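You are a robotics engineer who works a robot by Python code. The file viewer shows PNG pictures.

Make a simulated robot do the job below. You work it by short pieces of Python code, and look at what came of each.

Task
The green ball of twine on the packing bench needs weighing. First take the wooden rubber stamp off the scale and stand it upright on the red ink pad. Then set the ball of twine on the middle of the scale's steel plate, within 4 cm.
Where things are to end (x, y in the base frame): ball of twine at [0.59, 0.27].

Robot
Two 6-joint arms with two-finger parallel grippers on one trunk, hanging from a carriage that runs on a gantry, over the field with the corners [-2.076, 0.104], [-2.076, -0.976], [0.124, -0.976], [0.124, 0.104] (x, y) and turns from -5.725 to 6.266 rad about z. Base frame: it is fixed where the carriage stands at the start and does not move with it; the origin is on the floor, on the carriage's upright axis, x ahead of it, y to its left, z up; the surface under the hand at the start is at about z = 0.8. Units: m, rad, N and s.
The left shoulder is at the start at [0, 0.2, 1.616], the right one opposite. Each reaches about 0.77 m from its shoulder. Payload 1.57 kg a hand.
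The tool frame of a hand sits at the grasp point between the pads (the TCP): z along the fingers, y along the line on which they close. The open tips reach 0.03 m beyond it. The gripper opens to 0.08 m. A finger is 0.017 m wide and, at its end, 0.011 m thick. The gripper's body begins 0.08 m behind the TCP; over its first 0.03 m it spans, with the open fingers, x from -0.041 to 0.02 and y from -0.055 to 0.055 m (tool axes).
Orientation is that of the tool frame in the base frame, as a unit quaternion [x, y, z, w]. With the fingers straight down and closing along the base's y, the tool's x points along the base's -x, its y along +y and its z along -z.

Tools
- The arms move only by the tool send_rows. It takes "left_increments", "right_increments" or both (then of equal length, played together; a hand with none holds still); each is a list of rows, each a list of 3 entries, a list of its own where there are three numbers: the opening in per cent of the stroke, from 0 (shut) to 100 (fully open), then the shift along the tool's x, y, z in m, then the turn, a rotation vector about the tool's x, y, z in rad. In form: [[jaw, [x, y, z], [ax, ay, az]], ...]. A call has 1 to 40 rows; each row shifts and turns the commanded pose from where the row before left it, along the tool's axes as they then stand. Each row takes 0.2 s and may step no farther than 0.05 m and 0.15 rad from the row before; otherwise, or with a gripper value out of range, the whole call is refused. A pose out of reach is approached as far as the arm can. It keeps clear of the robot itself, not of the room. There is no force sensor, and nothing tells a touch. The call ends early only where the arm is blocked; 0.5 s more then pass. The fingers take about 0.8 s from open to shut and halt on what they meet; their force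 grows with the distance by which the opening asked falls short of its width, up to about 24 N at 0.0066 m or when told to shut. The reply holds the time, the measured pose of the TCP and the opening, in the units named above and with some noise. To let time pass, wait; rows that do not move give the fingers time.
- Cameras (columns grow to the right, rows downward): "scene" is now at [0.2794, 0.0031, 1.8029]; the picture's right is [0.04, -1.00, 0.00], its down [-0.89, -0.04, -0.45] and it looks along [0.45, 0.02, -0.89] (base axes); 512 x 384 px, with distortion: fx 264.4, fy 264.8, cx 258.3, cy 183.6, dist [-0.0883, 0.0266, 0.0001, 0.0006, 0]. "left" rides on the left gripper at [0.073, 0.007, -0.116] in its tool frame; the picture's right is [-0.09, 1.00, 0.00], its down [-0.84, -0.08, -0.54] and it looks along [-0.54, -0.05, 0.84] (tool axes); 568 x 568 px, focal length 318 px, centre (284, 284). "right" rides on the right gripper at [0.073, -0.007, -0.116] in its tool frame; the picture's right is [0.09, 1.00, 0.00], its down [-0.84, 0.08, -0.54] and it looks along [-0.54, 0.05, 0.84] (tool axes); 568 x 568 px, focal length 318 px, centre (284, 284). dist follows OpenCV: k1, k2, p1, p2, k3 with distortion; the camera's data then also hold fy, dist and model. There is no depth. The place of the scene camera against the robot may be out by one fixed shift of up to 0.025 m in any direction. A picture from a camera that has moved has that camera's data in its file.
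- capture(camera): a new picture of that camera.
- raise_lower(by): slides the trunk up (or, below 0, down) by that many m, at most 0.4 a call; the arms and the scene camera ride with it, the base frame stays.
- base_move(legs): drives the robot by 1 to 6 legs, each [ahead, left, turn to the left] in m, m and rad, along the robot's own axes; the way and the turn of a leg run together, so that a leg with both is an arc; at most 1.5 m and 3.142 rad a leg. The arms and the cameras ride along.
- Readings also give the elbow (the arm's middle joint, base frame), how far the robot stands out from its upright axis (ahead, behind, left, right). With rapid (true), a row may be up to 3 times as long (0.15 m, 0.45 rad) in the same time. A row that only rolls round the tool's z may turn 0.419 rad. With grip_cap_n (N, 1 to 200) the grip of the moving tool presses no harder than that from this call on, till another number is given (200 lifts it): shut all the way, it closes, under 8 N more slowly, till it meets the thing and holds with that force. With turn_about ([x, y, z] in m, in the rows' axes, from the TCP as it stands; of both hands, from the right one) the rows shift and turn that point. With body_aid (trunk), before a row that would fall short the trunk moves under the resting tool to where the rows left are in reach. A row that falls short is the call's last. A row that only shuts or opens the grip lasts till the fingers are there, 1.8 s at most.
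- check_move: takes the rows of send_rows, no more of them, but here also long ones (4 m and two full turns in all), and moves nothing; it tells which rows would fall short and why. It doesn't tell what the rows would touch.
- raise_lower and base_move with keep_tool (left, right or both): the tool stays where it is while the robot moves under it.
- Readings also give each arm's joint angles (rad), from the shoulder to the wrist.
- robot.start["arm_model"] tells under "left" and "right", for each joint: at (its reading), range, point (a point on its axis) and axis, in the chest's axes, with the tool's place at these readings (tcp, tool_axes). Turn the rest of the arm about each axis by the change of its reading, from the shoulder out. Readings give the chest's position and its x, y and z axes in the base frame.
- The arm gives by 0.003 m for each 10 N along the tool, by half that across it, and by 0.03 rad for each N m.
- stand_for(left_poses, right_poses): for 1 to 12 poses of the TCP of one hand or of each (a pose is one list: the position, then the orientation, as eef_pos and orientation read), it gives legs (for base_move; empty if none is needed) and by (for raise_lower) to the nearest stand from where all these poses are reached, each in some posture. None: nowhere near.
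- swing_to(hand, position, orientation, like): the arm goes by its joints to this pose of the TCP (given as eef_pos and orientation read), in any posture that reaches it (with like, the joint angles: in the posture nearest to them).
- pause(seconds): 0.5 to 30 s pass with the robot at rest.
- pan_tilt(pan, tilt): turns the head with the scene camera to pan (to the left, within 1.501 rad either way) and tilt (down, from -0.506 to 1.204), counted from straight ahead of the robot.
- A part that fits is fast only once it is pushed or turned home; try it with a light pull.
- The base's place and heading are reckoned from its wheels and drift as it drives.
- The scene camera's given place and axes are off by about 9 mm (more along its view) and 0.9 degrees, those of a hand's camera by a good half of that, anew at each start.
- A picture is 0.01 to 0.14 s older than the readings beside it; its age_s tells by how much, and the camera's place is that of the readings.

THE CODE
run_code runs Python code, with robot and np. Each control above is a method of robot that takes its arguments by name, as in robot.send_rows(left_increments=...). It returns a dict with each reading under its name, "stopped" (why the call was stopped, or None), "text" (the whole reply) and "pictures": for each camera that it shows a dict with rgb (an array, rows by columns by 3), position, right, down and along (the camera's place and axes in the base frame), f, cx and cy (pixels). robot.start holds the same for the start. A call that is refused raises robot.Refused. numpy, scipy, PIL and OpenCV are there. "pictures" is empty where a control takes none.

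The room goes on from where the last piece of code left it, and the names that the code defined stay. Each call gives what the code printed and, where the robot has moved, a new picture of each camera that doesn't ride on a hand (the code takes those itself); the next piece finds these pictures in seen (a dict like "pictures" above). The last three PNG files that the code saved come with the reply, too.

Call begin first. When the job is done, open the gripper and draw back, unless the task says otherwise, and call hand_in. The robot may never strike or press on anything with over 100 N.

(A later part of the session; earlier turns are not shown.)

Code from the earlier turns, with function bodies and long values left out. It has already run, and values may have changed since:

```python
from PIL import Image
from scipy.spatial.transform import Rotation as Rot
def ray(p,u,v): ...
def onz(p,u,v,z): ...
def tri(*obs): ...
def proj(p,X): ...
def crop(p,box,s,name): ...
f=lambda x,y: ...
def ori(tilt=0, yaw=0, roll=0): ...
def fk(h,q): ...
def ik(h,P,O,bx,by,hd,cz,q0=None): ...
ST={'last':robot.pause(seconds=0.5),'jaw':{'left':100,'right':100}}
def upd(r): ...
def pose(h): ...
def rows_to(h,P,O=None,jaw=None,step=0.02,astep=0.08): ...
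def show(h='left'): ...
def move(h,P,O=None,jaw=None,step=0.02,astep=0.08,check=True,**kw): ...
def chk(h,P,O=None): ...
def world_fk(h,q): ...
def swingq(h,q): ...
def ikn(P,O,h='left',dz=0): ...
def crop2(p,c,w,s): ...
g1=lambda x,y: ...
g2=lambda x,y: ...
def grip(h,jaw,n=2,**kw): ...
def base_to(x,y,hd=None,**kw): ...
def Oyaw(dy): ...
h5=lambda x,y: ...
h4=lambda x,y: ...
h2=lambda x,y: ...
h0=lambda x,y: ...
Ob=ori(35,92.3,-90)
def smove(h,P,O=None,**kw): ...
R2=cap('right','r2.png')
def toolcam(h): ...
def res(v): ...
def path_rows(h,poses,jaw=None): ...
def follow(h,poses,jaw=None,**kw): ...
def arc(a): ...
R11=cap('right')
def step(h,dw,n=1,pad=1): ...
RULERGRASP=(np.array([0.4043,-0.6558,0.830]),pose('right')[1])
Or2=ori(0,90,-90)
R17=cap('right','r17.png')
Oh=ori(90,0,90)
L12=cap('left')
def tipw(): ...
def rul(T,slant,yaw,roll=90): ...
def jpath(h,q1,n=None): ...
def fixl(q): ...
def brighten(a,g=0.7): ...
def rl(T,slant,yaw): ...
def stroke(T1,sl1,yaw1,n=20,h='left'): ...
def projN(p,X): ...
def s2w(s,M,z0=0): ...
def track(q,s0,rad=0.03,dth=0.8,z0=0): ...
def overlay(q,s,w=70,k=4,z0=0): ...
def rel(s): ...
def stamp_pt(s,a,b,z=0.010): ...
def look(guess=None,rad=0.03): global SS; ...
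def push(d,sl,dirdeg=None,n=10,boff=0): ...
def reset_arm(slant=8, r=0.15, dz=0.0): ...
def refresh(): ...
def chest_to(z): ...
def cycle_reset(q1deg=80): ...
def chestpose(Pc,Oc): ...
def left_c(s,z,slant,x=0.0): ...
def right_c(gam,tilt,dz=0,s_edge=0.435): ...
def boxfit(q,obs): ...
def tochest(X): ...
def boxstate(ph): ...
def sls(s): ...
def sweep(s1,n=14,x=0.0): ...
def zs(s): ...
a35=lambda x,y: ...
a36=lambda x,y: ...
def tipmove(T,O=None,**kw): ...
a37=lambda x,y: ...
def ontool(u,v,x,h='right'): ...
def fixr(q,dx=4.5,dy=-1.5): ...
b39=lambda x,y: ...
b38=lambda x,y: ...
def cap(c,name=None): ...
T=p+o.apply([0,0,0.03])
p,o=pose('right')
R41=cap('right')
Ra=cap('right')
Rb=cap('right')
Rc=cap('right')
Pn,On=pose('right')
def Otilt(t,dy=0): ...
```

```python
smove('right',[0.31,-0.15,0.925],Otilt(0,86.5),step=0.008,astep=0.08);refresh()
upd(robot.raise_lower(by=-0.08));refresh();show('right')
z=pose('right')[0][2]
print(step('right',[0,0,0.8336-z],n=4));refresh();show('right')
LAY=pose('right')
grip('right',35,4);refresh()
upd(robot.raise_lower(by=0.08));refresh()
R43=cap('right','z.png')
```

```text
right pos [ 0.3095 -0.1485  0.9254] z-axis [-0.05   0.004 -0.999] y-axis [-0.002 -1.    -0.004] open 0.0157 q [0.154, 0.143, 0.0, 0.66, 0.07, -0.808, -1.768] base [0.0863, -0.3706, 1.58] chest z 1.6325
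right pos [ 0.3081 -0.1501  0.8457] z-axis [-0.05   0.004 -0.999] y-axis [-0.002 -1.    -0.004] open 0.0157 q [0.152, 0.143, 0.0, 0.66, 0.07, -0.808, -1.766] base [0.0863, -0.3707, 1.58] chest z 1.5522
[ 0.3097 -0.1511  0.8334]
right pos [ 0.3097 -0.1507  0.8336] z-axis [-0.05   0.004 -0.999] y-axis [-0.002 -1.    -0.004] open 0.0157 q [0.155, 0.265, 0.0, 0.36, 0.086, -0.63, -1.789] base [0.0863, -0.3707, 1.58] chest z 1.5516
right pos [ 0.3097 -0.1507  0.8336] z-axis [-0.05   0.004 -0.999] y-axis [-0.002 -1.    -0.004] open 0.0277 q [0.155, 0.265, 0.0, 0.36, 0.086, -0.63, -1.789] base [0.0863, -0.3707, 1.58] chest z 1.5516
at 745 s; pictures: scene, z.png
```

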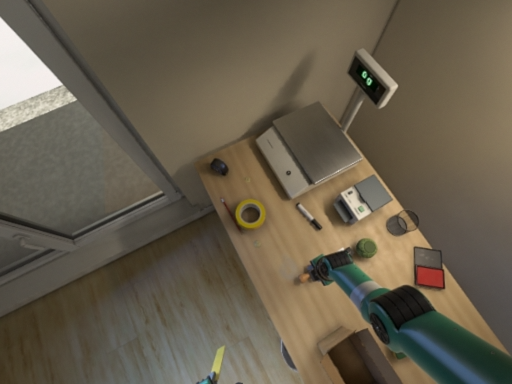

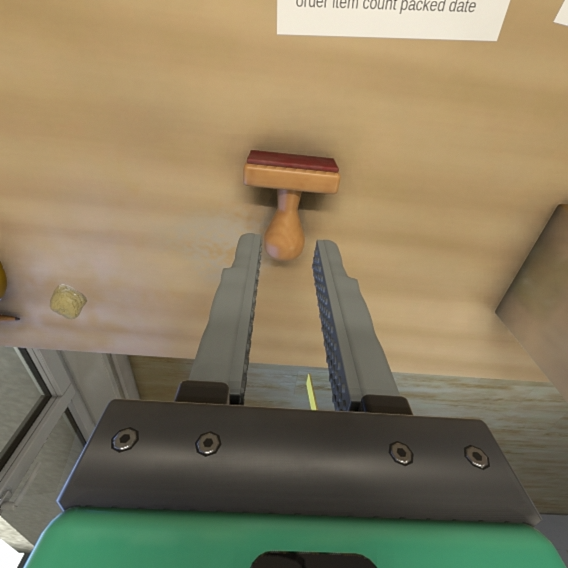

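```python
print('stamp',onz(R43,291,178,0.829),onz(R43,284,241,0.8155))
smove('right',[0.31,-0.15,1.02],ori(25,90,-90));refresh()
swingq('right',[0,-0.3,0,2.05,0,-0.75,0])
base_to(-0.72,-0.5);base_to(-0.72,-0.905,0)
upd(robot.pan_tilt(pan=0.3,tilt=1.0))
follow('left',jpath('left',[0,-0.35,0,1.2,0,-0.74,0],24))
follow('left',jpath('left',[0,-0.35,0,1.2,0,-0.74,-1.571],24))
swingq('left',[0,-0.2,0,1.25,0,-0.1,-1.571])
swingq('left',[0,-0.05,0,1.33,0,0.29,-1.571]);refresh();print(tipw())
```

```text
stamp [ 0.32684284 -0.15196152  0.829     ] [ 0.275987   -0.15164487  0.8155    ]
right pos [ 0.3114 -0.1494  1.0191] z-axis [-0.     0.422 -0.907] y-axis [ 0.002 -0.907 -0.422] open 0.0277 q [0.183, -0.375, 0.0, 1.587, 0.108, -0.782, -1.808] base [0.0863, -0.3706, 1.58] chest z 1.6321
to [ 0.287 -0.002  1.22 ]
right pos [ 2.8750e-01 -1.0000e-03  1.2202e+00] z-axis [-0.001  0.84  -0.542] y-axis [-1.    -0.001  0.001] open 0.0277 q [0.005, -0.298, 0.0, 2.053, 0.005, -0.757, -0.003] base [0.0863, -0.3706, 1.58] chest z 1.6321
left pos [-0.919  -0.3932  0.9338] z-axis [-0.002  0.114 -0.993] y-axis [ 0.006 -0.993 -0.114] open 0.0025 q [-0.023, -0.358, 0.0, 1.211, -0.007, -0.74, 1.599] base [-0.7175, -0.4943, 1.579] chest z 1.6319
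left pos [-0.6177 -0.7111  0.9318] z-axis [ 0.113 -0.001 -0.994] y-axis [-0.994  0.01  -0.113] open 0.0025 q [-0.023, -0.358, 0.0, 1.211, -0.007, -0.74, 1.595] base [-0.726, -0.9074, -0.003] chest z 1.631
left pos [-0.6178 -0.711   0.9314] z-axis [ 0.114  0.002 -0.993] y-axis [0.006 1.    0.002] open 0.0025 q [-0.019, -0.358, 0.0, 1.208, -0.007, -0.737, 0.026] base [-0.726, -0.9078, -0.003] chest z 1.631
left pos [-0.6172 -0.7106  0.9324] z-axis [ 0.105  0.002 -0.995] y-axis [ 0.994 -0.011  0.105] open 0.0025 q [-0.016, -0.351, 0.0, 1.206, -0.005, -0.75, -1.555] base [-0.726, -0.9078, -0.003] chest z 1.631
to [-0.381 -0.713  1.051]
left pos [-0.3812 -0.7133  1.0502] z-axis [ 0.813 -0.008 -0.583] y-axis [ 0.583 -0.002  0.813] open 0.0025 q [-0.003, -0.199, 0.0, 1.243, -0.019, -0.094, -1.55] base [-0.726, -0.9078, -0.003] chest z 1.631
to [-0.265 -0.713  1.227]
left pos [-0.2662 -0.7134  1.2277] z-axis [ 1.    -0.006 -0.004] y-axis [0.004 0.002 1.   ] open 0.0025 q [-0.005, -0.052, 0.0, 1.335, 0.024, 0.283, -1.592] base [-0.726, -0.9078, -0.003] chest z 1.631
[ 0.03078931 -0.71478197  1.22541803]
at 776 s; pictures: scene
```

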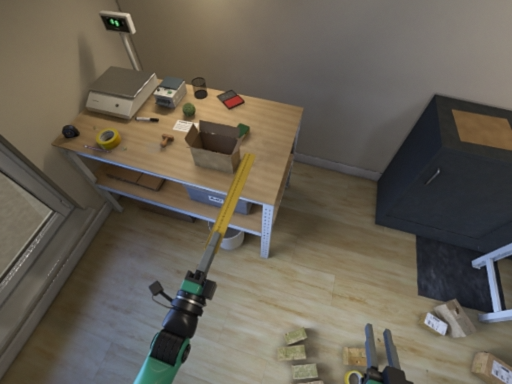

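```python
base_to(-0.3896,-0.9072);refresh()
chest_to(1.30);chest_to(1.245);refresh()
smove('left',[0.0724,-0.7069,0.8318],Oh,step=0.006);refresh();show()
L40=cap('left');S40=cap('scene')
Image.fromarray(np.hstack([L12['rgb'],L40['rgb']])).save('z.png')
print('corner now',onz(fixl(L40),240,278,0.8))
```

```text
left pos [ 0.0715 -0.7133  1.2267] z-axis [ 1.    -0.008  0.002] y-axis [-0.002 -0.002  1.   ] open 0.0025 q [-0.003, -0.049, 0.0, 1.321, 0.014, 0.3, -1.587] base [-0.3915, -0.9116, -0.002] chest z 1.6307
left pos [ 0.0724 -0.706   0.8319] z-axis [ 1.     0.002 -0.002] y-axis [0.002 0.    1.   ] open 0.0025 q [0.017, -0.037, 0.0, 1.272, -0.026, 0.335, -1.548] base [-0.3842, -0.9086, 0.001] chest z 1.2444
left pos [ 0.0722 -0.706   0.8318] z-axis [ 1.     0.002 -0.002] y-axis [0.002 0.    1.   ] open 0.0025 q [0.017, -0.037, 0.0, 1.274, -0.026, 0.335, -1.548] base [-0.3842, -0.9086, 0.001] chest z 1.2444
corner now [ 0.14568578 -0.75093576  0.8       ]
at 787 s; pictures: scene, z.png
```

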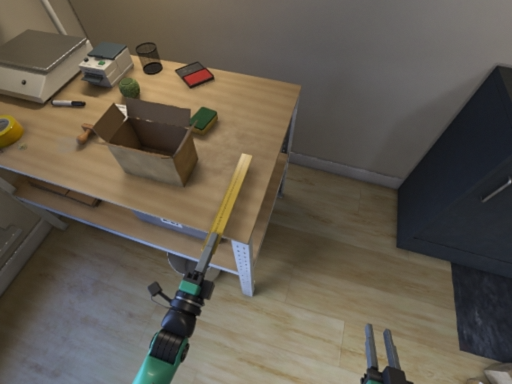

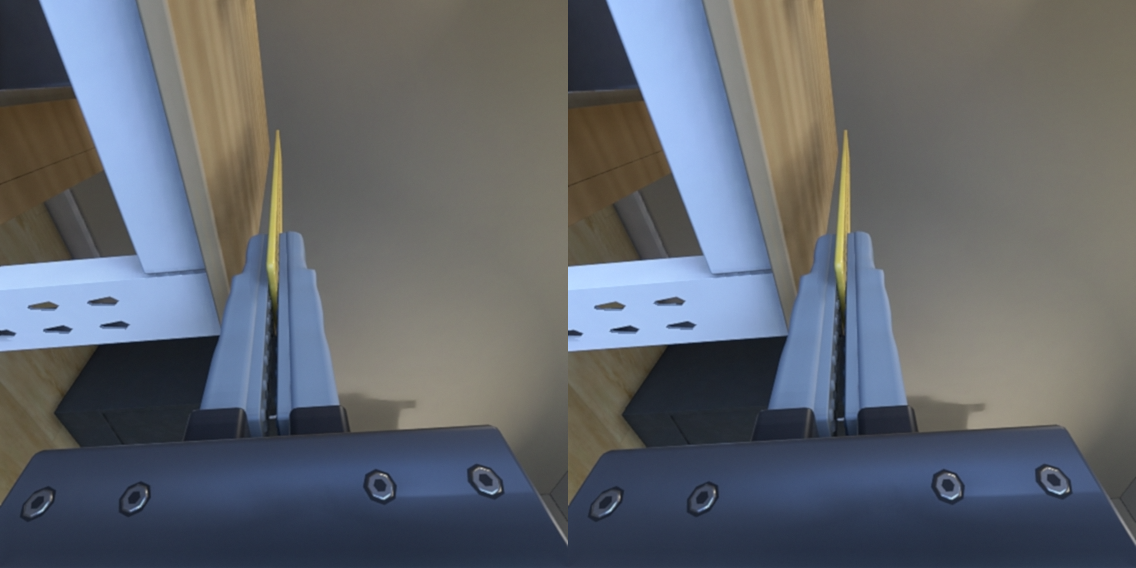

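```python
smove('left',[0.0735,-0.7063,0.804],Oh,step=0.005);refresh();show()
z=pose('left')[0][2]
if z>0.8035: print(step('left',[0,0,0.8022-z],n=2))
grip('left',40,4);refresh()
smove('left',[-0.01,-0.7063,0.802],Oh,step=0.012)
L41=cap('left')
chest_to(1.45);chest_to(1.63)
swingq('left',[0,-0.4,0,2.05,0,-0.75,0])
base_to(-0.38,-0.905,90);base_to(0.1161,-0.904);refresh()
upd(robot.pan_tilt(pan=-0.5,tilt=1.2))
smove('right',[0.25,-0.72,1.03],ori(28,90,-90),jaw=65)
smove('right',[0.211,-0.7041,0.9316],Or2);refresh();show('right')
R44=cap('right')
Image.fromarray(np.hstack([R17['rgb'],R44['rgb']])).save('z.png')
```

```text
left pos [ 0.0737 -0.7068  0.8033] z-axis [ 1.     0.002 -0.002] y-axis [0.002 0.    1.   ] open 0.0025 q [0.019, 0.026, 0.0, 1.059, -0.019, 0.485, -1.555] base [-0.3842, -0.9086, 0.001] chest z 1.2444
left pos [ 0.0739 -0.7068  0.8031] z-axis [ 1.     0.002 -0.002] y-axis [0.002 0.    1.   ] open 0.0025 q [0.017, 0.026, 0.0, 1.059, -0.019, 0.485, -1.555] base [-0.3842, -0.9086, 0.001] chest z 1.2444
left pos [ 0.0739 -0.7068  0.8031] z-axis [ 1.     0.002 -0.002] y-axis [0.002 0.    1.   ] open 0.0321 q [0.017, 0.026, 0.0, 1.059, -0.019, 0.485, -1.555] base [-0.3842, -0.9086, 0.001] chest z 1.2444
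left pos [-0.0103 -0.7063  0.8029] z-axis [ 1.     0.002 -0.002] y-axis [0.002 0.    1.   ] open 0.0321 q [0.03, -0.246, 0.0, 1.328, -0.042, 0.49, -1.534] base [-0.3842, -0.9086, 0.001] chest z 1.2444
to [-0.059 -0.71   1.184]
left pos [-0.0595 -0.7113  1.1829] z-axis [ 0.782 -0.007 -0.623] y-axis [ 0.006  1.    -0.004] open 0.0321 q [0.012, -0.398, 0.0, 2.047, 0.016, -0.75, -0.017] base [-0.3842, -0.9086, 0.001] chest z 1.6303
left pos [-0.5864 -0.5815  1.1836] z-axis [-0.001  0.782 -0.623] y-axis [-1.    -0.003 -0.001] open 0.0321 q [0.012, -0.396, 0.0, 2.047, 0.017, -0.75, -0.021] base [-0.3841, -0.9044, 1.578] chest z 1.6304
left pos [-0.0876 -0.5796  1.185 ] z-axis [-0.001  0.782 -0.623] y-axis [-1.    -0.003 -0.001] open 0.0321 q [0.012, -0.396, 0.0, 2.047, 0.017, -0.75, -0.021] base [0.1141, -0.9042, 1.575] chest z 1.6303
right pos [ 0.2511 -0.7204  1.0289] z-axis [ 0.     0.473 -0.881] y-axis [-0.002 -0.881 -0.473] open 0.0515 q [-0.703, -0.461, 0.0, 1.658, -0.421, -0.855, -0.635] base [0.1145, -0.9042, 1.575] chest z 1.6303
right pos [ 0.2105 -0.7048  0.932 ] z-axis [ 0.004 -0.004 -1.   ] y-axis [ 0.006 -1.     0.004] open 0.0515 q [-0.485, 0.113, 0.0, 0.759, -0.003, -0.878, -1.082] base [0.1145, -0.9042, 1.575] chest z 1.6303
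right pos [ 0.2104 -0.7046  0.9321] z-axis [ 0.004 -0.004 -1.   ] y-axis [ 0.006 -1.     0.004] open 0.0515 q [-0.483, 0.115, 0.0, 0.759, -0.003, -0.878, -1.082] base [0.1145, -0.9042, 1.575] chest z 1.6303
at 822 s; pictures: scene, z.png
```

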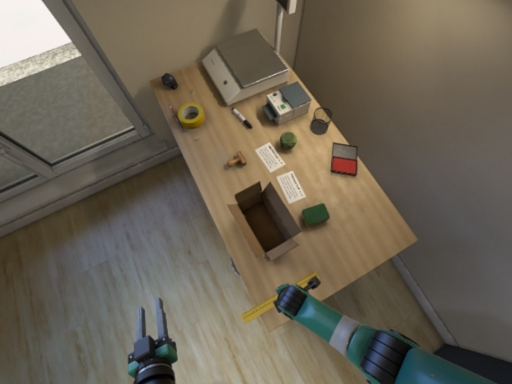

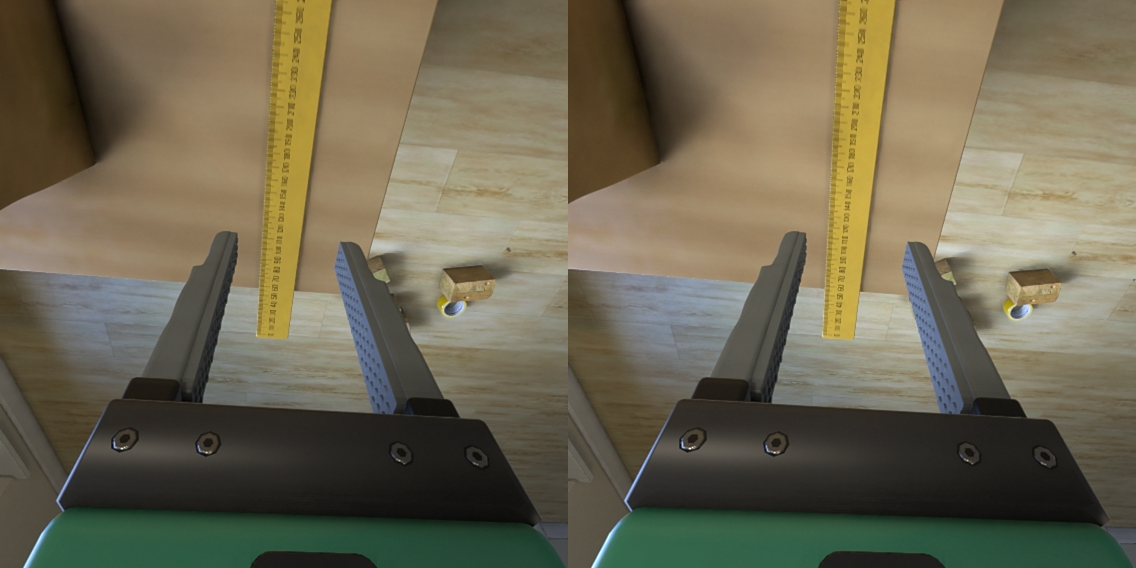

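```python
print(step('right',[0,0.002,0],n=1));refresh()
upd(robot.raise_lower(by=-0.094));refresh();show('right')
upd(robot.raise_lower(by=-0.008,keep_tool='right'));refresh()
for i in range(4):
    z=pose('right')[0][2]
    if z<0.8307: break
    print(step('right',[0,0,0.8300-z],n=2));refresh()
show('right')
grip('right',0,6,grip_cap_n=15);refresh()
print(step('right',[0,0,0.006],n=3));refresh();show('right')
R45=cap('right','z.png')
```

```text
[ 0.2107 -0.7027  0.9317]
right pos [ 0.2117 -0.7026  0.8373] z-axis [ 0.004 -0.004 -1.   ] y-axis [ 0.006 -1.     0.004] open 0.0515 q [-0.48, 0.12, 0.0, 0.752, -0.003, -0.878, -1.087] base [0.1145, -0.9042, 1.575] chest z 1.5356
[ 0.2112 -0.7041  0.8309]
[ 0.2117 -0.7032  0.8308]
[ 0.2118 -0.7032  0.8308]
[ 0.2118 -0.7032  0.8307]
right pos [ 0.2118 -0.7032  0.8307] z-axis [ 0.004 -0.002 -1.   ] y-axis [ 0.006 -1.     0.002] open 0.0515 q [-0.48, 0.117, 0.0, 0.757, -0.003, -0.876, -1.087] base [0.1145, -0.9042, 1.575] chest z 1.528
right pos [ 0.2115 -0.7017  0.8296] z-axis [ 0.  0. -1.] y-axis [ 0.006 -1.     0.   ] open 0.0332 q [-0.475, 0.12, 0.0, 0.752, 0.0, -0.873, -1.094] base [0.1145, -0.9042, 1.575] chest z 1.528
[ 0.2107 -0.7018  0.8346]
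right pos [ 0.2107 -0.7018  0.8346] z-axis [-0.002 -0.004 -1.   ] y-axis [ 0.006 -1.     0.004] open 0.0332 q [-0.475, 0.098, 0.0, 0.813, 0.003, -0.913, -1.096] base [0.1145, -0.9042, 1.575] chest z 1.528
at 835 s; pictures: scene, z.png
```

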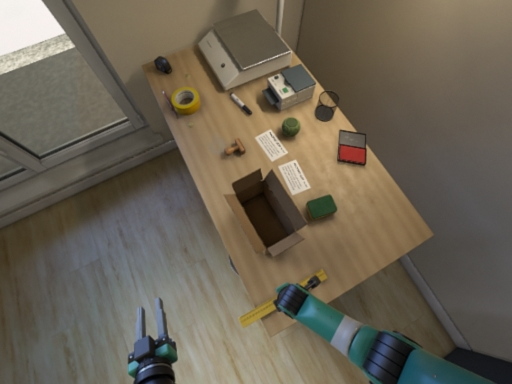

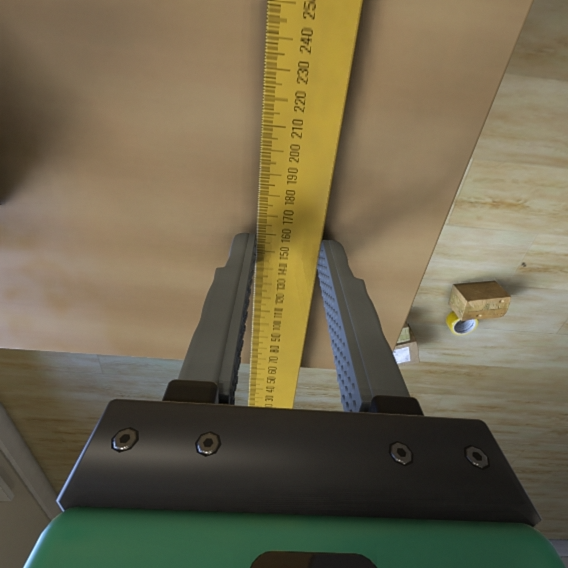

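```python
smove('right',[0.38,-0.70,0.835],Or2,step=0.012);refresh()
smove('right',[0.4043,-0.6558,0.835],RULERGRASP[1],step=0.008);refresh()
z=pose('right')[0][2];print(step('right',[0,0,0.831-z],n=2));refresh()
grip('right',62,4)
upd(robot.raise_lower(by=0.104));refresh();show('right')
R46=cap('right')
Image.fromarray(np.hstack([R11['rgb'],R46['rgb']])).save('z.png')
```

```text
right pos [ 0.3791 -0.7019  0.8358] z-axis [ 0.004  0.002 -1.   ] y-axis [-0.002 -1.    -0.002] open 0.0332 q [0.304, 0.03, 0.0, 0.906, -0.003, -0.934, -1.864] base [0.1145, -0.9042, 1.575] chest z 1.528
right pos [ 0.4061 -0.656   0.8353] z-axis [ 0.  0. -1.] y-axis [-0.036 -0.999  0.   ] open 0.0332 q [0.349, 0.293, 0.0, 0.499, 0.0, -0.792, -1.876] base [0.1145, -0.9042, 1.575] chest z 1.528
[ 0.4043 -0.6559  0.8299]
right pos [ 0.4044 -0.6557  0.83  ] z-axis [ 0.  0. -1.] y-axis [-0.036 -0.999  0.   ] open 0.0493 q [0.349, 0.394, 0.0, 0.26, -0.002, -0.654, -1.876] base [0.1145, -0.9042, 1.575] chest z 1.5292
right pos [ 0.4049 -0.6557  0.9334] z-axis [ 0.  0. -1.] y-axis [-0.036 -0.999  0.   ] open 0.0493 q [0.347, 0.4, 0.0, 0.246, -0.002, -0.648, -1.874] base [0.1145, -0.9042, 1.575] chest z 1.6325
at 848 s; pictures: scene, z.png
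```

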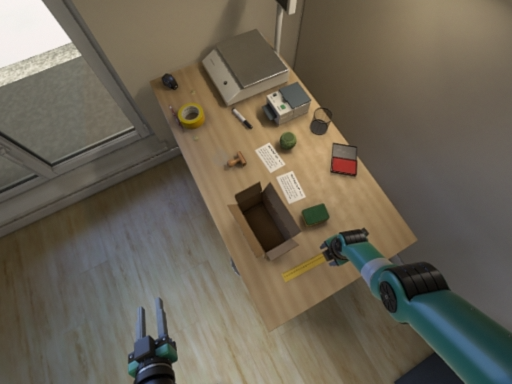

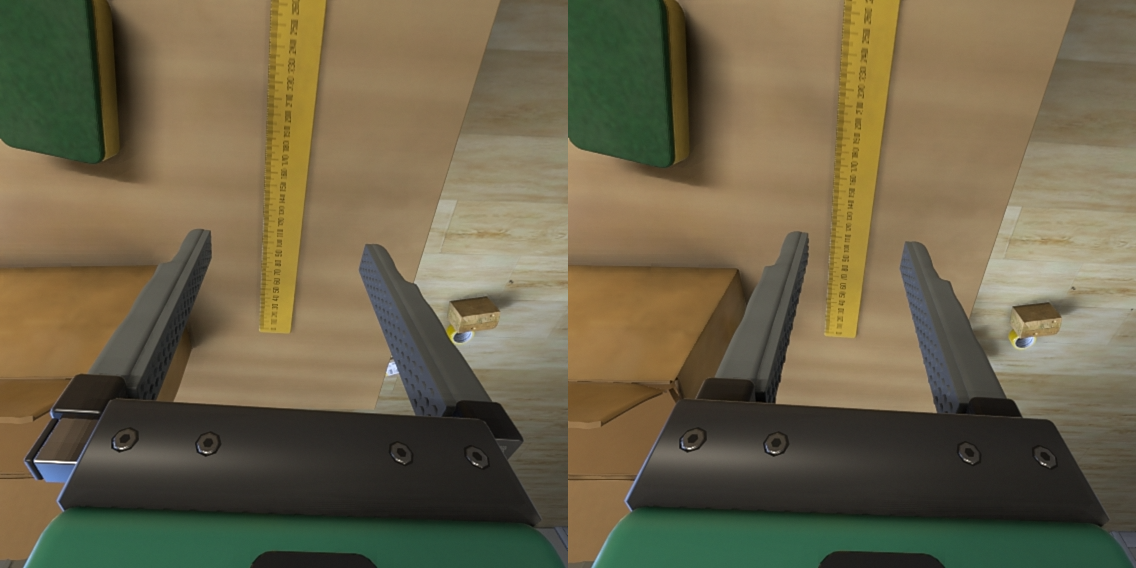

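```python
smove('right',[0.39,-0.68,1.02],ori(24,90,-90));refresh()
smove('right',[0.274,-0.63,1.06],Ob);refresh()
smove('right',[0.2755,-0.6306,1.0298],Ob);refresh()
R47=cap('right')
Image.fromarray(brighten(np.hstack([np.array(Image.fromarray(i['rgb']).crop((0,20,380,320)).resize((760,600),Image.BICUBIC)) for i in (R2,R47)]))).save('z.png')
```

```text
right pos [ 0.3898 -0.6805  1.0208] z-axis [ 0.007  0.403 -0.915] y-axis [-0.003 -0.915 -0.403] open 0.0493 q [0.503, -0.311, 0.0, 1.559, 0.244, -0.89, -2.182] base [0.1145, -0.9042, 1.575] chest z 1.6307
right pos [ 0.2732 -0.63    1.0611] z-axis [-0.026  0.574 -0.819] y-axis [ 0.03  -0.818 -0.574] open 0.0493 q [-0.239, -0.34, 0.0, 1.663, -0.171, -0.73, -1.271] base [0.1145, -0.9042, 1.575] chest z 1.6307
right pos [ 0.2767 -0.6296  1.0295] z-axis [-0.029  0.574 -0.819] y-axis [ 0.031 -0.818 -0.574] open 0.0493 q [-0.22, -0.295, 0.0, 1.482, -0.185, -0.592, -1.26] base [0.1145, -0.9042, 1.575] chest z 1.6307
at 855 s; pictures: scene, z.png
```

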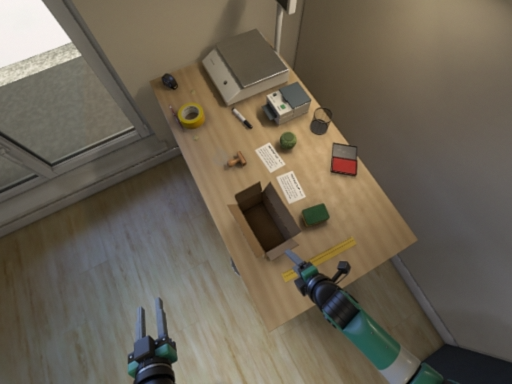

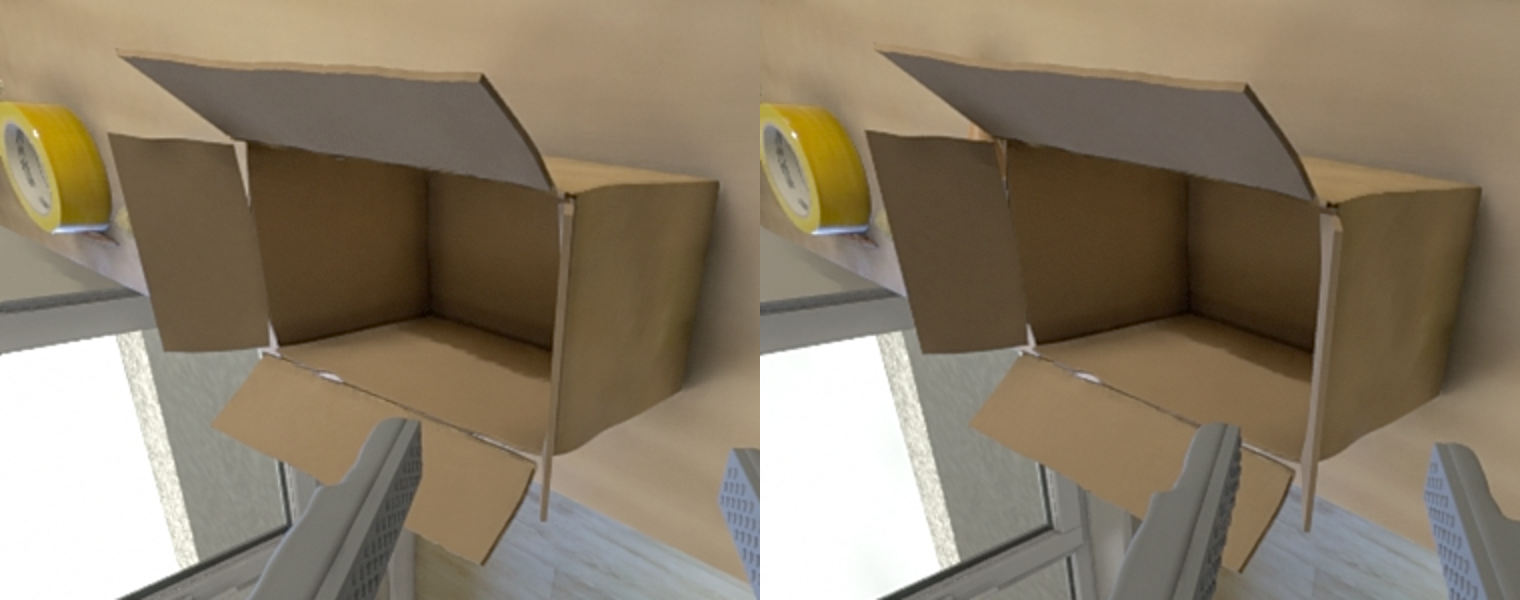

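```python
smove('right',[0.28,-0.64,1.08],Ob);refresh()
swingq('right',[0,-0.3,0,2.05,0,-0.75,0])
base_to(-0.13,-0.48);base_to(-0.13,-0.48,0)
swingq('right',[1.2,-0.3,0,2.05,0,-0.75,0])
upd(robot.pan_tilt(pan=0.2,tilt=1.2))
for cz in [1.33,1.38,1.43]:
    for q7 in [2.7,-2.7]:
        print(cz,ik('left',[0.307,-0.152,0.829],ori(50,0,180),-0.13,-0.48,0,cz,q0=[0.4,0,0,1.1,0,-0.3,q7]),ik('left',[0.27,-0.152,0.90],ori(50,0,180),-0.13,-0.48,0,cz,q0=[0.4,0,0,1.1,0,-0.3,q7]))
for cz in [1.35,1.40,1.45]:
    print(cz,[ik('left',[0.678,-0.399,z],ori(40,51,0),0.118,-0.62,-62,cz) for z in (0.84,0.92)])
```

```text
right pos [ 0.2793 -0.6401  1.0802] z-axis [-0.018  0.574 -0.819] y-axis [ 0.038 -0.818 -0.574] open 0.0493 q [-0.232, -0.4, 0.0, 1.789, -0.168, -0.794, -1.293] base [0.1145, -0.9042, 1.575] chest z 1.6307
to [ 0.314 -0.535  1.219]
right pos [ 0.3152 -0.5351  1.2191] z-axis [-0.005  0.843 -0.539] y-axis [-1.    -0.005  0.002] open 0.0493 q [0.005, -0.3, 0.0, 2.044, 0.007, -0.742, -0.005] base [0.1145, -0.9042, 1.575] chest z 1.6307
left pos [-0.3335 -0.1557  1.1857] z-axis [ 0.001  0.781 -0.624] y-axis [-1.     0.001 -0.001] open 0.0321 q [0.012, -0.396, 0.0, 2.049, 0.017, -0.754, -0.021] base [-0.1295, -0.4831, 1.577] chest z 1.6316
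left pos [ 0.1984 -0.2827  1.1859] z-axis [ 0.782 -0.011 -0.623] y-axis [ 0.013  1.    -0.   ] open 0.0321 q [0.012, -0.396, 0.0, 2.049, 0.017, -0.754, -0.021] base [-0.1312, -0.4756, -0.013] chest z 1.6317
to [-0.005 -1.024  1.22 ]
right pos [-0.0051 -1.023   1.2195] z-axis [ 0.297 -0.788 -0.539] y-axis [0.936 0.353 0.001] open 0.0493 q [1.203, -0.302, 0.0, 2.051, 0.005, -0.747, -0.007] base [-0.1311, -0.4759, -0.013] chest z 1.6317
1.33 (array([ 0.45,  0.1 ,  0.  ,  1.36,  0.53, -0.72,  2.42]), 0.0) (array([ 0.5 , -0.05,  0.  ,  1.8 ,  0.45, -0.96,  2.54]), 0.0082)
1.33 (array([ 0.19,  0.05,  0.  ,  1.36, -0.21, -0.5 , -3.  ]), 0.057) (array([ 0.17, -0.11,  0.  ,  1.84, -0.18, -0.82, -3.  ]), 0.0661)
1.38 (array([ 0.45,  0.18,  0.  ,  1.04,  0.75, -0.51,  2.16]), 0.0) (array([ 0.51, -0.02,  0.  ,  1.6 ,  0.53, -0.85,  2.43]), 0.0)
1.38 (array([ 0.22,  0.15,  0.  ,  0.98, -0.26, -0.21, -3.  ]), 0.0507) (array([ 0.19, -0.09,  0.  ,  1.61, -0.21, -0.61, -3.  ]), 0.062)
1.43 (array([ 0.45,  0.46,  0.  ,  0.25,  1.86, -0.35,  0.96]), 0.0007) (array([ 0.51,  0.02,  0.  ,  1.34,  0.66, -0.66,  2.24]), 0.0)
1.43 (array([ 0.45,  0.46,  0.  ,  0.25, -1.28,  0.35, -2.18]), 0.0006) (array([ 0.21, -0.03,  0.  ,  1.32, -0.24, -0.38, -3.  ]), 0.0571)
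1.35 [(array([ 1.16,  0.04,  0.  ,  1.44, -0.58, -0.96,  0.99]), 0.019), (array([ 1.21, -0.07,  0.  ,  1.77, -0.5 , -0.96,  0.83]), 0.0536)]
1.4 [(array([ 1.13,  0.14,  0.  ,  1.18, -0.65, -0.91,  1.14]), 0.0), (array([ 1.18, -0.  ,  0.  ,  1.58, -0.54, -0.96,  0.92]), 0.0325)]
1.45 [(array([ 1.13,  0.27,  0.  ,  0.73, -0.86, -0.69,  1.43]), 0.0), (array([ 1.15,  0.08,  0.  ,  1.35, -0.6 , -0.96,  1.04]), 0.0095)]
at 871 s; pictures: scene
```

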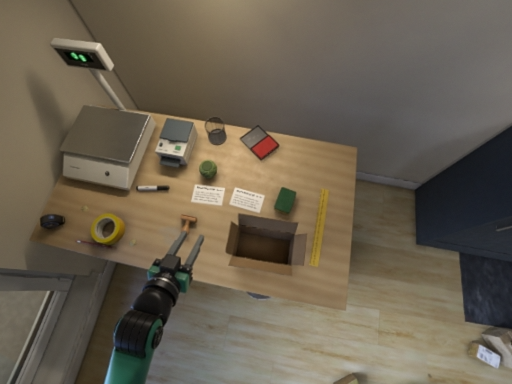

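```python
S41=seen['scene']
grip('left',100,3)
swingq('left',[0.51,-0.02,0,1.6,0.53,-0.85,2.43])
chest_to(1.39);refresh();show()
Ol=ori(50,0,180);zl=Ol.apply([0,0,1])
smove('left',[0.27,-0.152,0.90],Ol);refresh();L42=cap('left')
smove('left',[0.277,-0.152,0.858],Ol,step=0.01);refresh();L43=cap('left')
Image.fromarray(np.hstack([L42['rgb'],L43['rgb']])).save('z.png')
X=[0.32,-0.152,0.815]
Image.fromarray(np.hstack([crop2(L42,proj(L42,X),80,4),crop2(L43,proj(L43,X),80,4)])).save('z2.png')
```

```text
left pos [ 0.1979 -0.2824  1.1854] z-axis [ 0.782 -0.011 -0.623] y-axis [ 0.013  1.    -0.   ] open 0.0801 q [0.012, -0.396, 0.0, 2.049, 0.017, -0.754, -0.021] base [-0.1311, -0.4759, -0.013] chest z 1.6317
to [ 0.274 -0.158  1.152]
left pos [ 0.2751 -0.1585  1.1518] z-axis [ 0.767 -0.015 -0.642] y-axis [-0.014 -1.     0.007] open 0.0801 q [0.51, -0.019, 0.0, 1.6, 0.529, -0.853, 2.433] base [-0.1311, -0.4759, -0.013] chest z 1.6317
left pos [ 0.2746 -0.1579  0.9112] z-axis [ 0.765 -0.014 -0.643] y-axis [-0.015 -1.     0.004] open 0.0801 q [0.508, -0.019, 0.0, 1.59, 0.531, -0.843, 2.424] base [-0.1311, -0.4759, -0.013] chest z 1.3934
left pos [ 0.2707 -0.1531  0.901 ] z-axis [ 0.767 -0.006 -0.642] y-axis [-0.004 -1.     0.005] open 0.0801 q [0.527, -0.019, 0.0, 1.543, 0.559, -0.806, 2.386] base [-0.1311, -0.4759, -0.013] chest z 1.3934
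left pos [ 0.2773 -0.1509  0.8579] z-axis [ 0.767  0.006 -0.642] y-axis [ 0.004 -1.    -0.005] open 0.0801 q [0.51, 0.04, 0.0, 1.285, 0.661, -0.625, 2.243] base [-0.1311, -0.4759, -0.013] chest z 1.3934
box (201, 166, 361, 326) scale 4
box (201, 146, 361, 306) scale 4
at 883 s; pictures: scene, z.png, z2.png
```

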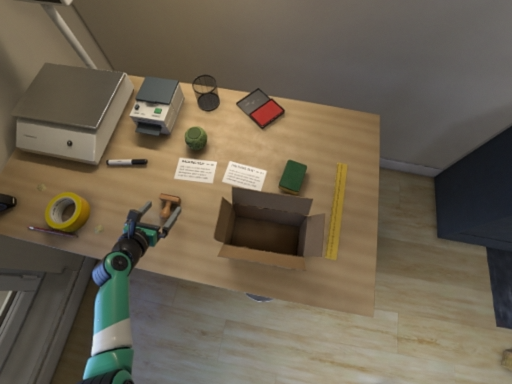

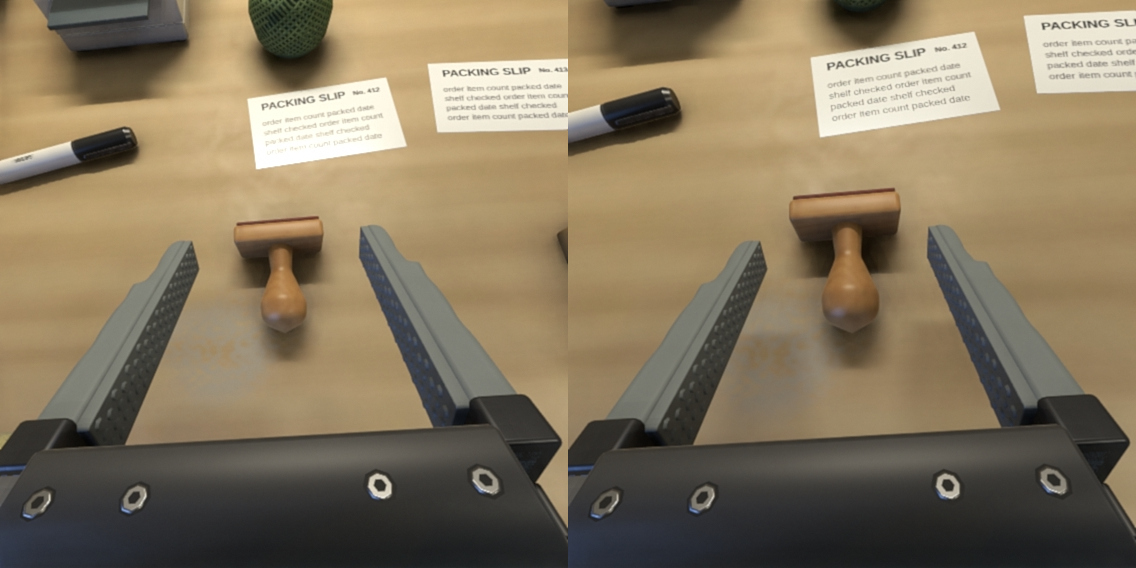

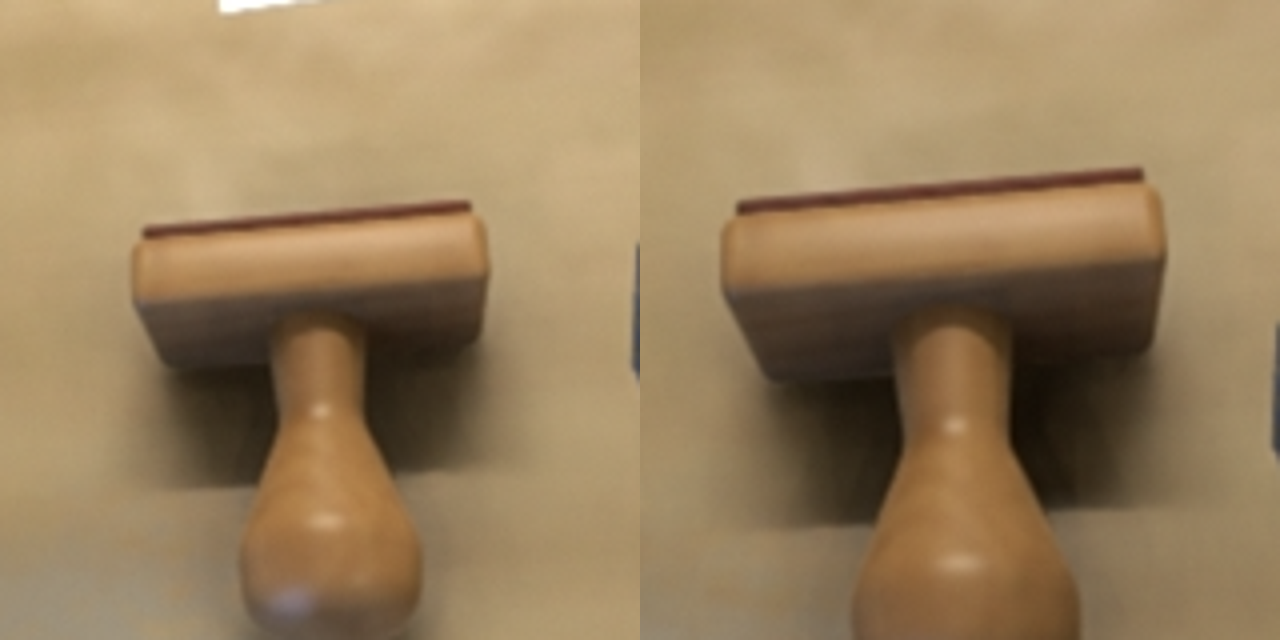

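```python
c42=lambda x,y:(L42,201+x/4-0.375,166+y/4-0.375)
c43=lambda x,y:(L43,201+(x-640)/4-0.375,146+y/4-0.375)
for n,a,b,z in [('rubber L',(143,227),(737,201),0.8275),('rubber R',(471,200),(1143,167),0.8275),('shoulder top L',(140,304),(730,294),0.829),('shoulder top R',(484,277),(1161,257),0.829),('shoulder bot L',(170,368),(773,382),0.801),('shoulder bot R',(472,343),(1148,351),0.801),('knob',(332,575),(968,625),0.8155)]:
    print(n,onz(*c42(*a),z).round(4),onz(*c43(*b),z).round(4),tri(c42(*a),c43(*b)))
p,o=pose('left')
print([proj(L43,p+o.apply([x,y,0.03])).round(1) for x in (0.006,-0.006) for y in (-0.04,0.04)])
```

```text
rubber L [ 0.3362 -0.1216  0.8275] [ 0.3362 -0.1207  0.8275] (array([ 0.3341, -0.1219,  0.8312]), [0.0004, 0.0004])
rubber R [ 0.3358 -0.1798  0.8275] [ 0.3359 -0.1791  0.8275] (array([ 0.3361, -0.1795,  0.827 ]), [0.0004, 0.0004])
shoulder top L [ 0.3207 -0.121   0.829 ] [ 0.3206 -0.12    0.829 ] (array([ 0.3185, -0.1214,  0.8333]), [0.0004, 0.0004])
shoulder top R [ 0.3202 -0.1804  0.829 ] [ 0.3207 -0.18    0.829 ] (array([ 0.3188, -0.1798,  0.8323]), [0.0003, 0.0003])
shoulder bot L [ 0.3194 -0.1213  0.801 ] [ 0.3194 -0.1201  0.801 ] (array([ 0.3155, -0.1224,  0.8103]), [0.0005, 0.0005])
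shoulder bot R [ 0.3193 -0.1797  0.801 ] [ 0.3195 -0.1801  0.801 ] (array([ 0.3175, -0.1794,  0.8056]), [0.0001, 0.0001])
knob [ 0.2733 -0.1504  0.8155] [ 0.2741 -0.1499  0.8155] (array([ 0.2664, -0.1517,  0.8492]), [0.0, 0.0])
[array([198. , 237.2]), array([358.4, 223.9]), array([203.3, 258. ]), array([357.4, 245.7])]
at 883 s; pictures: none, as the robot has not moved
```

```python
def fixl(q):
    q=dict(q);q['cx']=279.0;q['cy']=284.0;return q
T=np.array([0.3295,-0.1503,0.8112])
smove('left',T-0.045*zl,Ol,step=0.006);refresh()
smove('left',T-0.03*zl,Ol,step=0.005);refresh()
p,o=pose('left');print('tips',p+o.apply([0,0,0.03]))
grip('left',84,3);refresh()
L44=cap('left')
Image.fromarray(crop2(L44,(279,260),110,4)).save('z.png')
```

```text
left pos [ 0.2934 -0.1504  0.8385] z-axis [ 0.77  -0.004 -0.639] y-axis [-0.004 -1.     0.003] open 0.0801 q [0.492, 0.134, 0.0, 1.073, 0.792, -0.529, 2.101] base [-0.1311, -0.4759, -0.013] chest z 1.3934
left pos [ 0.3086 -0.1504  0.8327] z-axis [ 0.764  0.    -0.645] y-axis [-0.003 -1.    -0.003] open 0.0801 q [0.464, 0.194, 0.0, 0.976, 0.796, -0.483, 2.1] base [-0.1311, -0.4759, -0.013] chest z 1.3909
tips [ 0.33141335 -0.15021641  0.81323582]
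left pos [ 0.3085 -0.1503  0.8326] z-axis [ 0.764  0.003 -0.645] y-axis [-0.    -1.    -0.004] open 0.0668 q [0.464, 0.195, 0.0, 0.974, 0.796, -0.483, 2.1] base [-0.1311, -0.4759, -0.013] chest z 1.3909
box (169, 150, 389, 370) scale 4
at 889 s; pictures: scene, z.png
```

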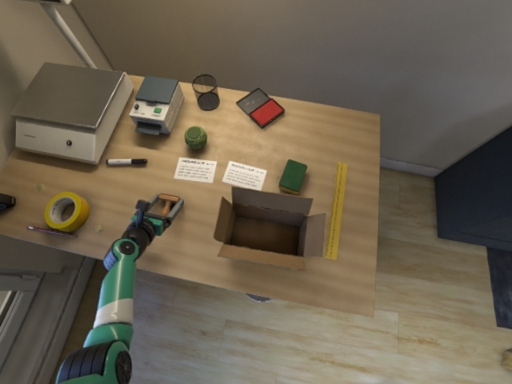

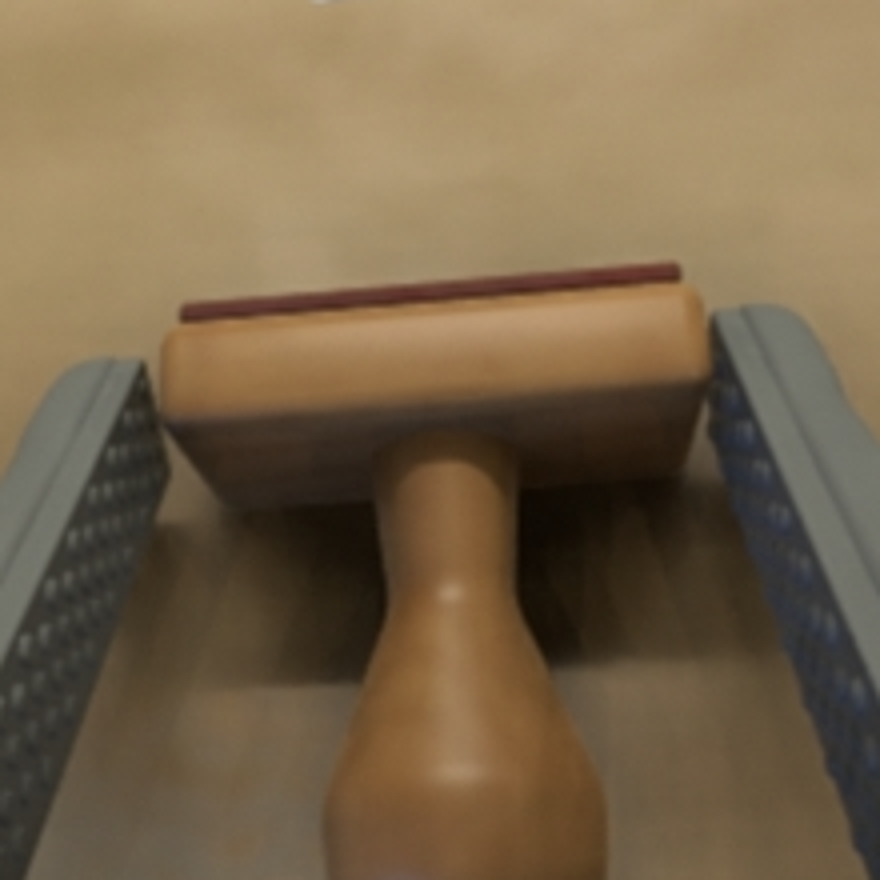

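```python
print(step('left',[-0.0028,0,-0.0018],n=2));refresh()
p,o=pose('left');print('tips',p+o.apply([0,0,0.03]))
grip('left',0,6,grip_cap_n=200);refresh()
La=cap('left');Pl,Ol=pose('left')
print(step('left',[0,0,0.012],n=4));refresh();Lb=cap('left')
upd(robot.pause(seconds=12));Lc=cap('left');show()
Image.fromarray(np.hstack([crop2(i,(279,260),100,3) for i in (La,Lb,Lc)])).save('z.png')
```

```text
[ 0.3059 -0.1506  0.8293]
tips [ 0.32894842 -0.15069622  0.80997722]
left pos [ 0.306  -0.1507  0.8293] z-axis [ 0.765 -0.003 -0.644] y-axis [-0.005 -1.    -0.003] open 0.061 q [0.469, 0.192, 0.0, 0.965, 0.817, -0.48, 2.073] base [-0.1311, -0.4759, -0.013] chest z 1.3909
[ 0.306  -0.1508  0.8405]
left pos [ 0.3059 -0.1507  0.8406] z-axis [ 0.765 -0.003 -0.644] y-axis [-0.005 -1.    -0.003] open 0.061 q [0.468, 0.161, 0.0, 1.07, 0.723, -0.531, 2.182] base [-0.1311, -0.4759, -0.013] chest z 1.3909
box (179, 160, 379, 360) scale 3
box (179, 160, 379, 360) scale 3
box (179, 160, 379, 360) scale 3
at 906 s; pictures: scene, z.png
```

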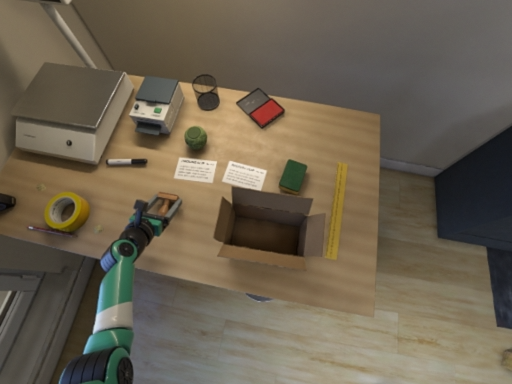

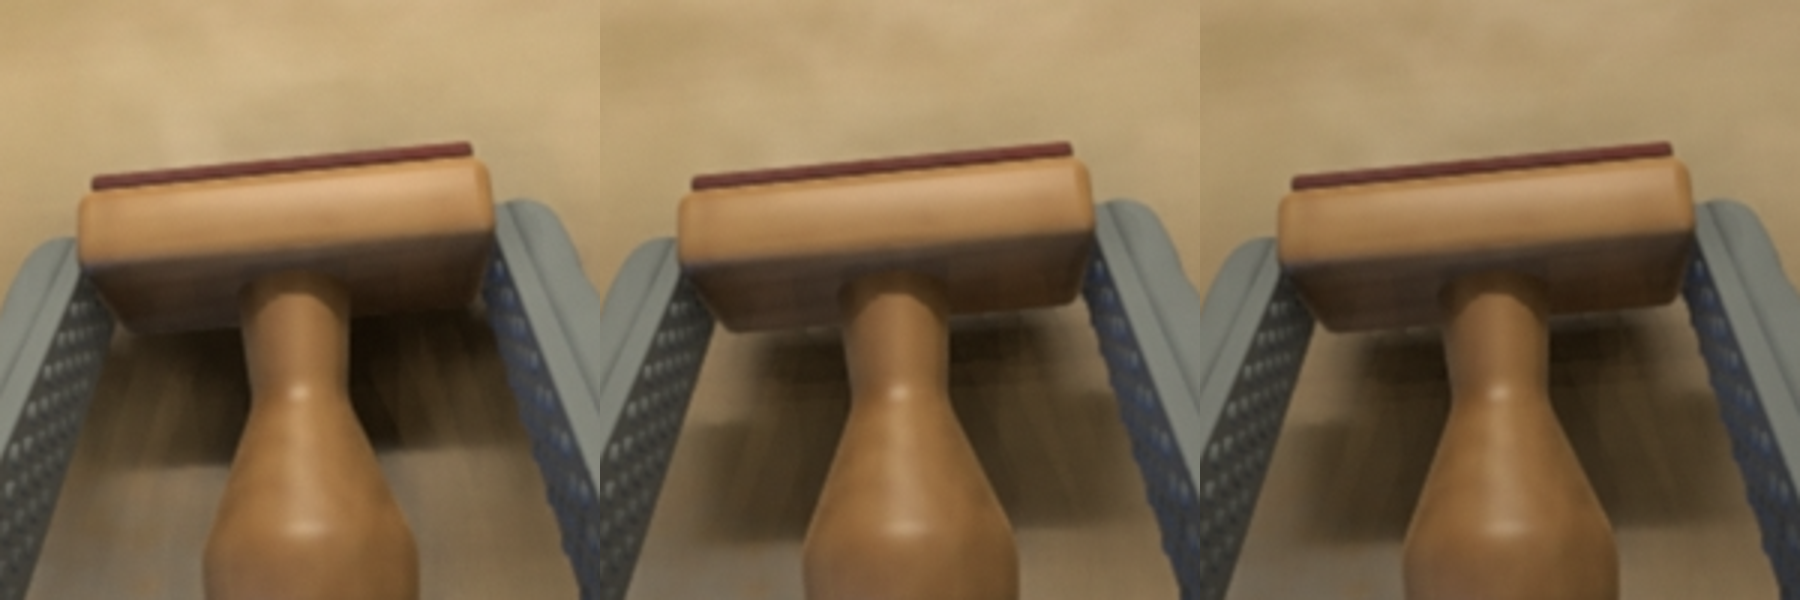

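```python
a_t=Ol.inv().apply([-np.cos(0.02),0,np.sin(0.02)]);f_t=Ol.inv().apply(np.array([0.339,-0.1505,0.8143])-Pl);print(a_t,f_t)
smove('left',[0.30,-0.14,0.895],ori(45,0,180),step=0.008);refresh()
r=upd(robot.send_rows(left_increments=[[0,[0,0,0],[0,0,np.pi/36]]]*4));show()
assert ST['last']['left_joint angles'][6]<2.2
r=upd(robot.send_rows(left_increments=[[0,[0,0,0],[0,0,np.pi/36]]]*32));refresh();show()
print('axis',pose('left')[1].apply(a_t))
L45=cap('left','z.png')
```

```text
[-0.62865149  0.00538628 -0.77766849] [ 0.00977938 -0.0003415   0.03490397]
left pos [ 0.2987 -0.1386  0.8953] z-axis [ 0.709  0.002 -0.705] y-axis [ 0.006 -1.     0.002] open 0.061 q [0.492, 0.117, 0.0, 1.431, 0.44, -0.867, 2.501] base [-0.1311, -0.4759, -0.013] chest z 1.3909
left pos [ 0.2982 -0.1396  0.8955] z-axis [ 0.706  0.004 -0.708] y-axis [-0.231 -0.944 -0.236] open 0.061 q [0.489, 0.115, 0.0, 1.435, 0.429, -0.871, 2.168] base [-0.1311, -0.4759, -0.013] chest z 1.3909
left pos [ 0.2985 -0.1399  0.8955] z-axis [ 0.706  0.008 -0.708] y-axis [-0.013  1.    -0.001] open 0.061 q [0.487, 0.115, 0.0, 1.435, 0.428, -0.867, -0.623] base [-0.1311, -0.4759, -0.013] chest z 1.3909
axis [-0.10408844  0.00495655  0.99455569]
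at 917 s; pictures: scene, z.png
```

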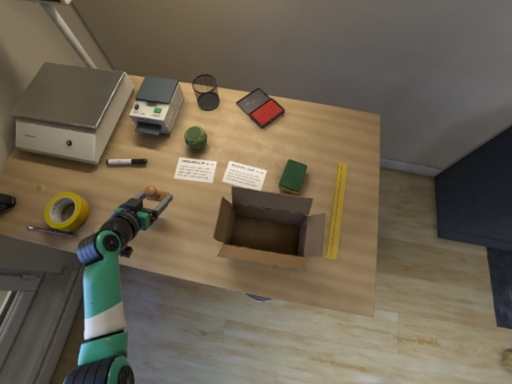

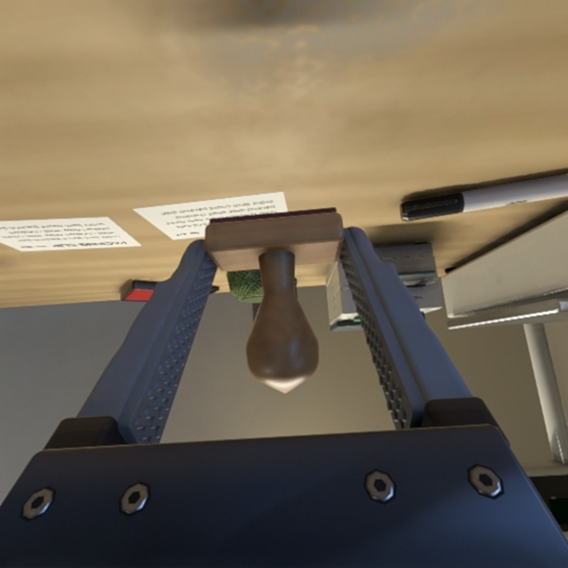

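```python
def held():
    w=ST['last']['left_opening'];assert 0.058<w<0.064,w
upd(robot.raise_lower(by=0.05));upd(robot.raise_lower(by=0.06));refresh();held()
smove('left',[0.40,-0.2,1.0],ori(45,5,0),step=0.012);held()
base_to(-0.01,-0.48,-30,keep_tool='left');refresh();held()
smove('left',[0.56,-0.30,1.0],ori(45,12,0),step=0.012);held()
base_to(0.118,-0.62,-62,keep_tool='left');refresh();held()
upd(robot.pan_tilt(pan=1.2,tilt=1.15))
L46=cap('left','z.png')
```

```text
left pos [ 0.4    -0.2013  1.0002] z-axis [ 0.704  0.062 -0.707] y-axis [-0.087  0.996  0.001] open 0.061 q [0.185, 0.408, 0.0, 0.983, 0.105, -0.611, -0.148] base [-0.1311, -0.4759, -0.013] chest z 1.5005
left pos [ 0.4    -0.2001  1.    ] z-axis [ 0.704  0.062 -0.707] y-axis [-0.087  0.996  0.001] open 0.061 q [1.086, -0.29, 0.0, 1.831, 0.436, -0.864, -0.644] base [-0.0118, -0.4822, -0.519] chest z 1.5005
left pos [ 0.5593 -0.3011  0.9992] z-axis [ 0.692  0.15  -0.707] y-axis [-0.211  0.977  0.001] open 0.061 q [0.449, 0.166, 0.0, 1.346, -0.295, -0.77, 0.422] base [-0.0118, -0.4822, -0.519] chest z 1.5005
left pos [ 0.5595 -0.3014  0.9991] z-axis [ 0.69   0.142 -0.71 ] y-axis [-0.207  0.978 -0.006] open 0.061 q [1.805, -0.176, 0.0, 1.735, 0.456, -0.897, -0.667] base [0.0706, -0.5692, -1.093] chest z 1.4995
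at 947 s; pictures: scene, z.png
```

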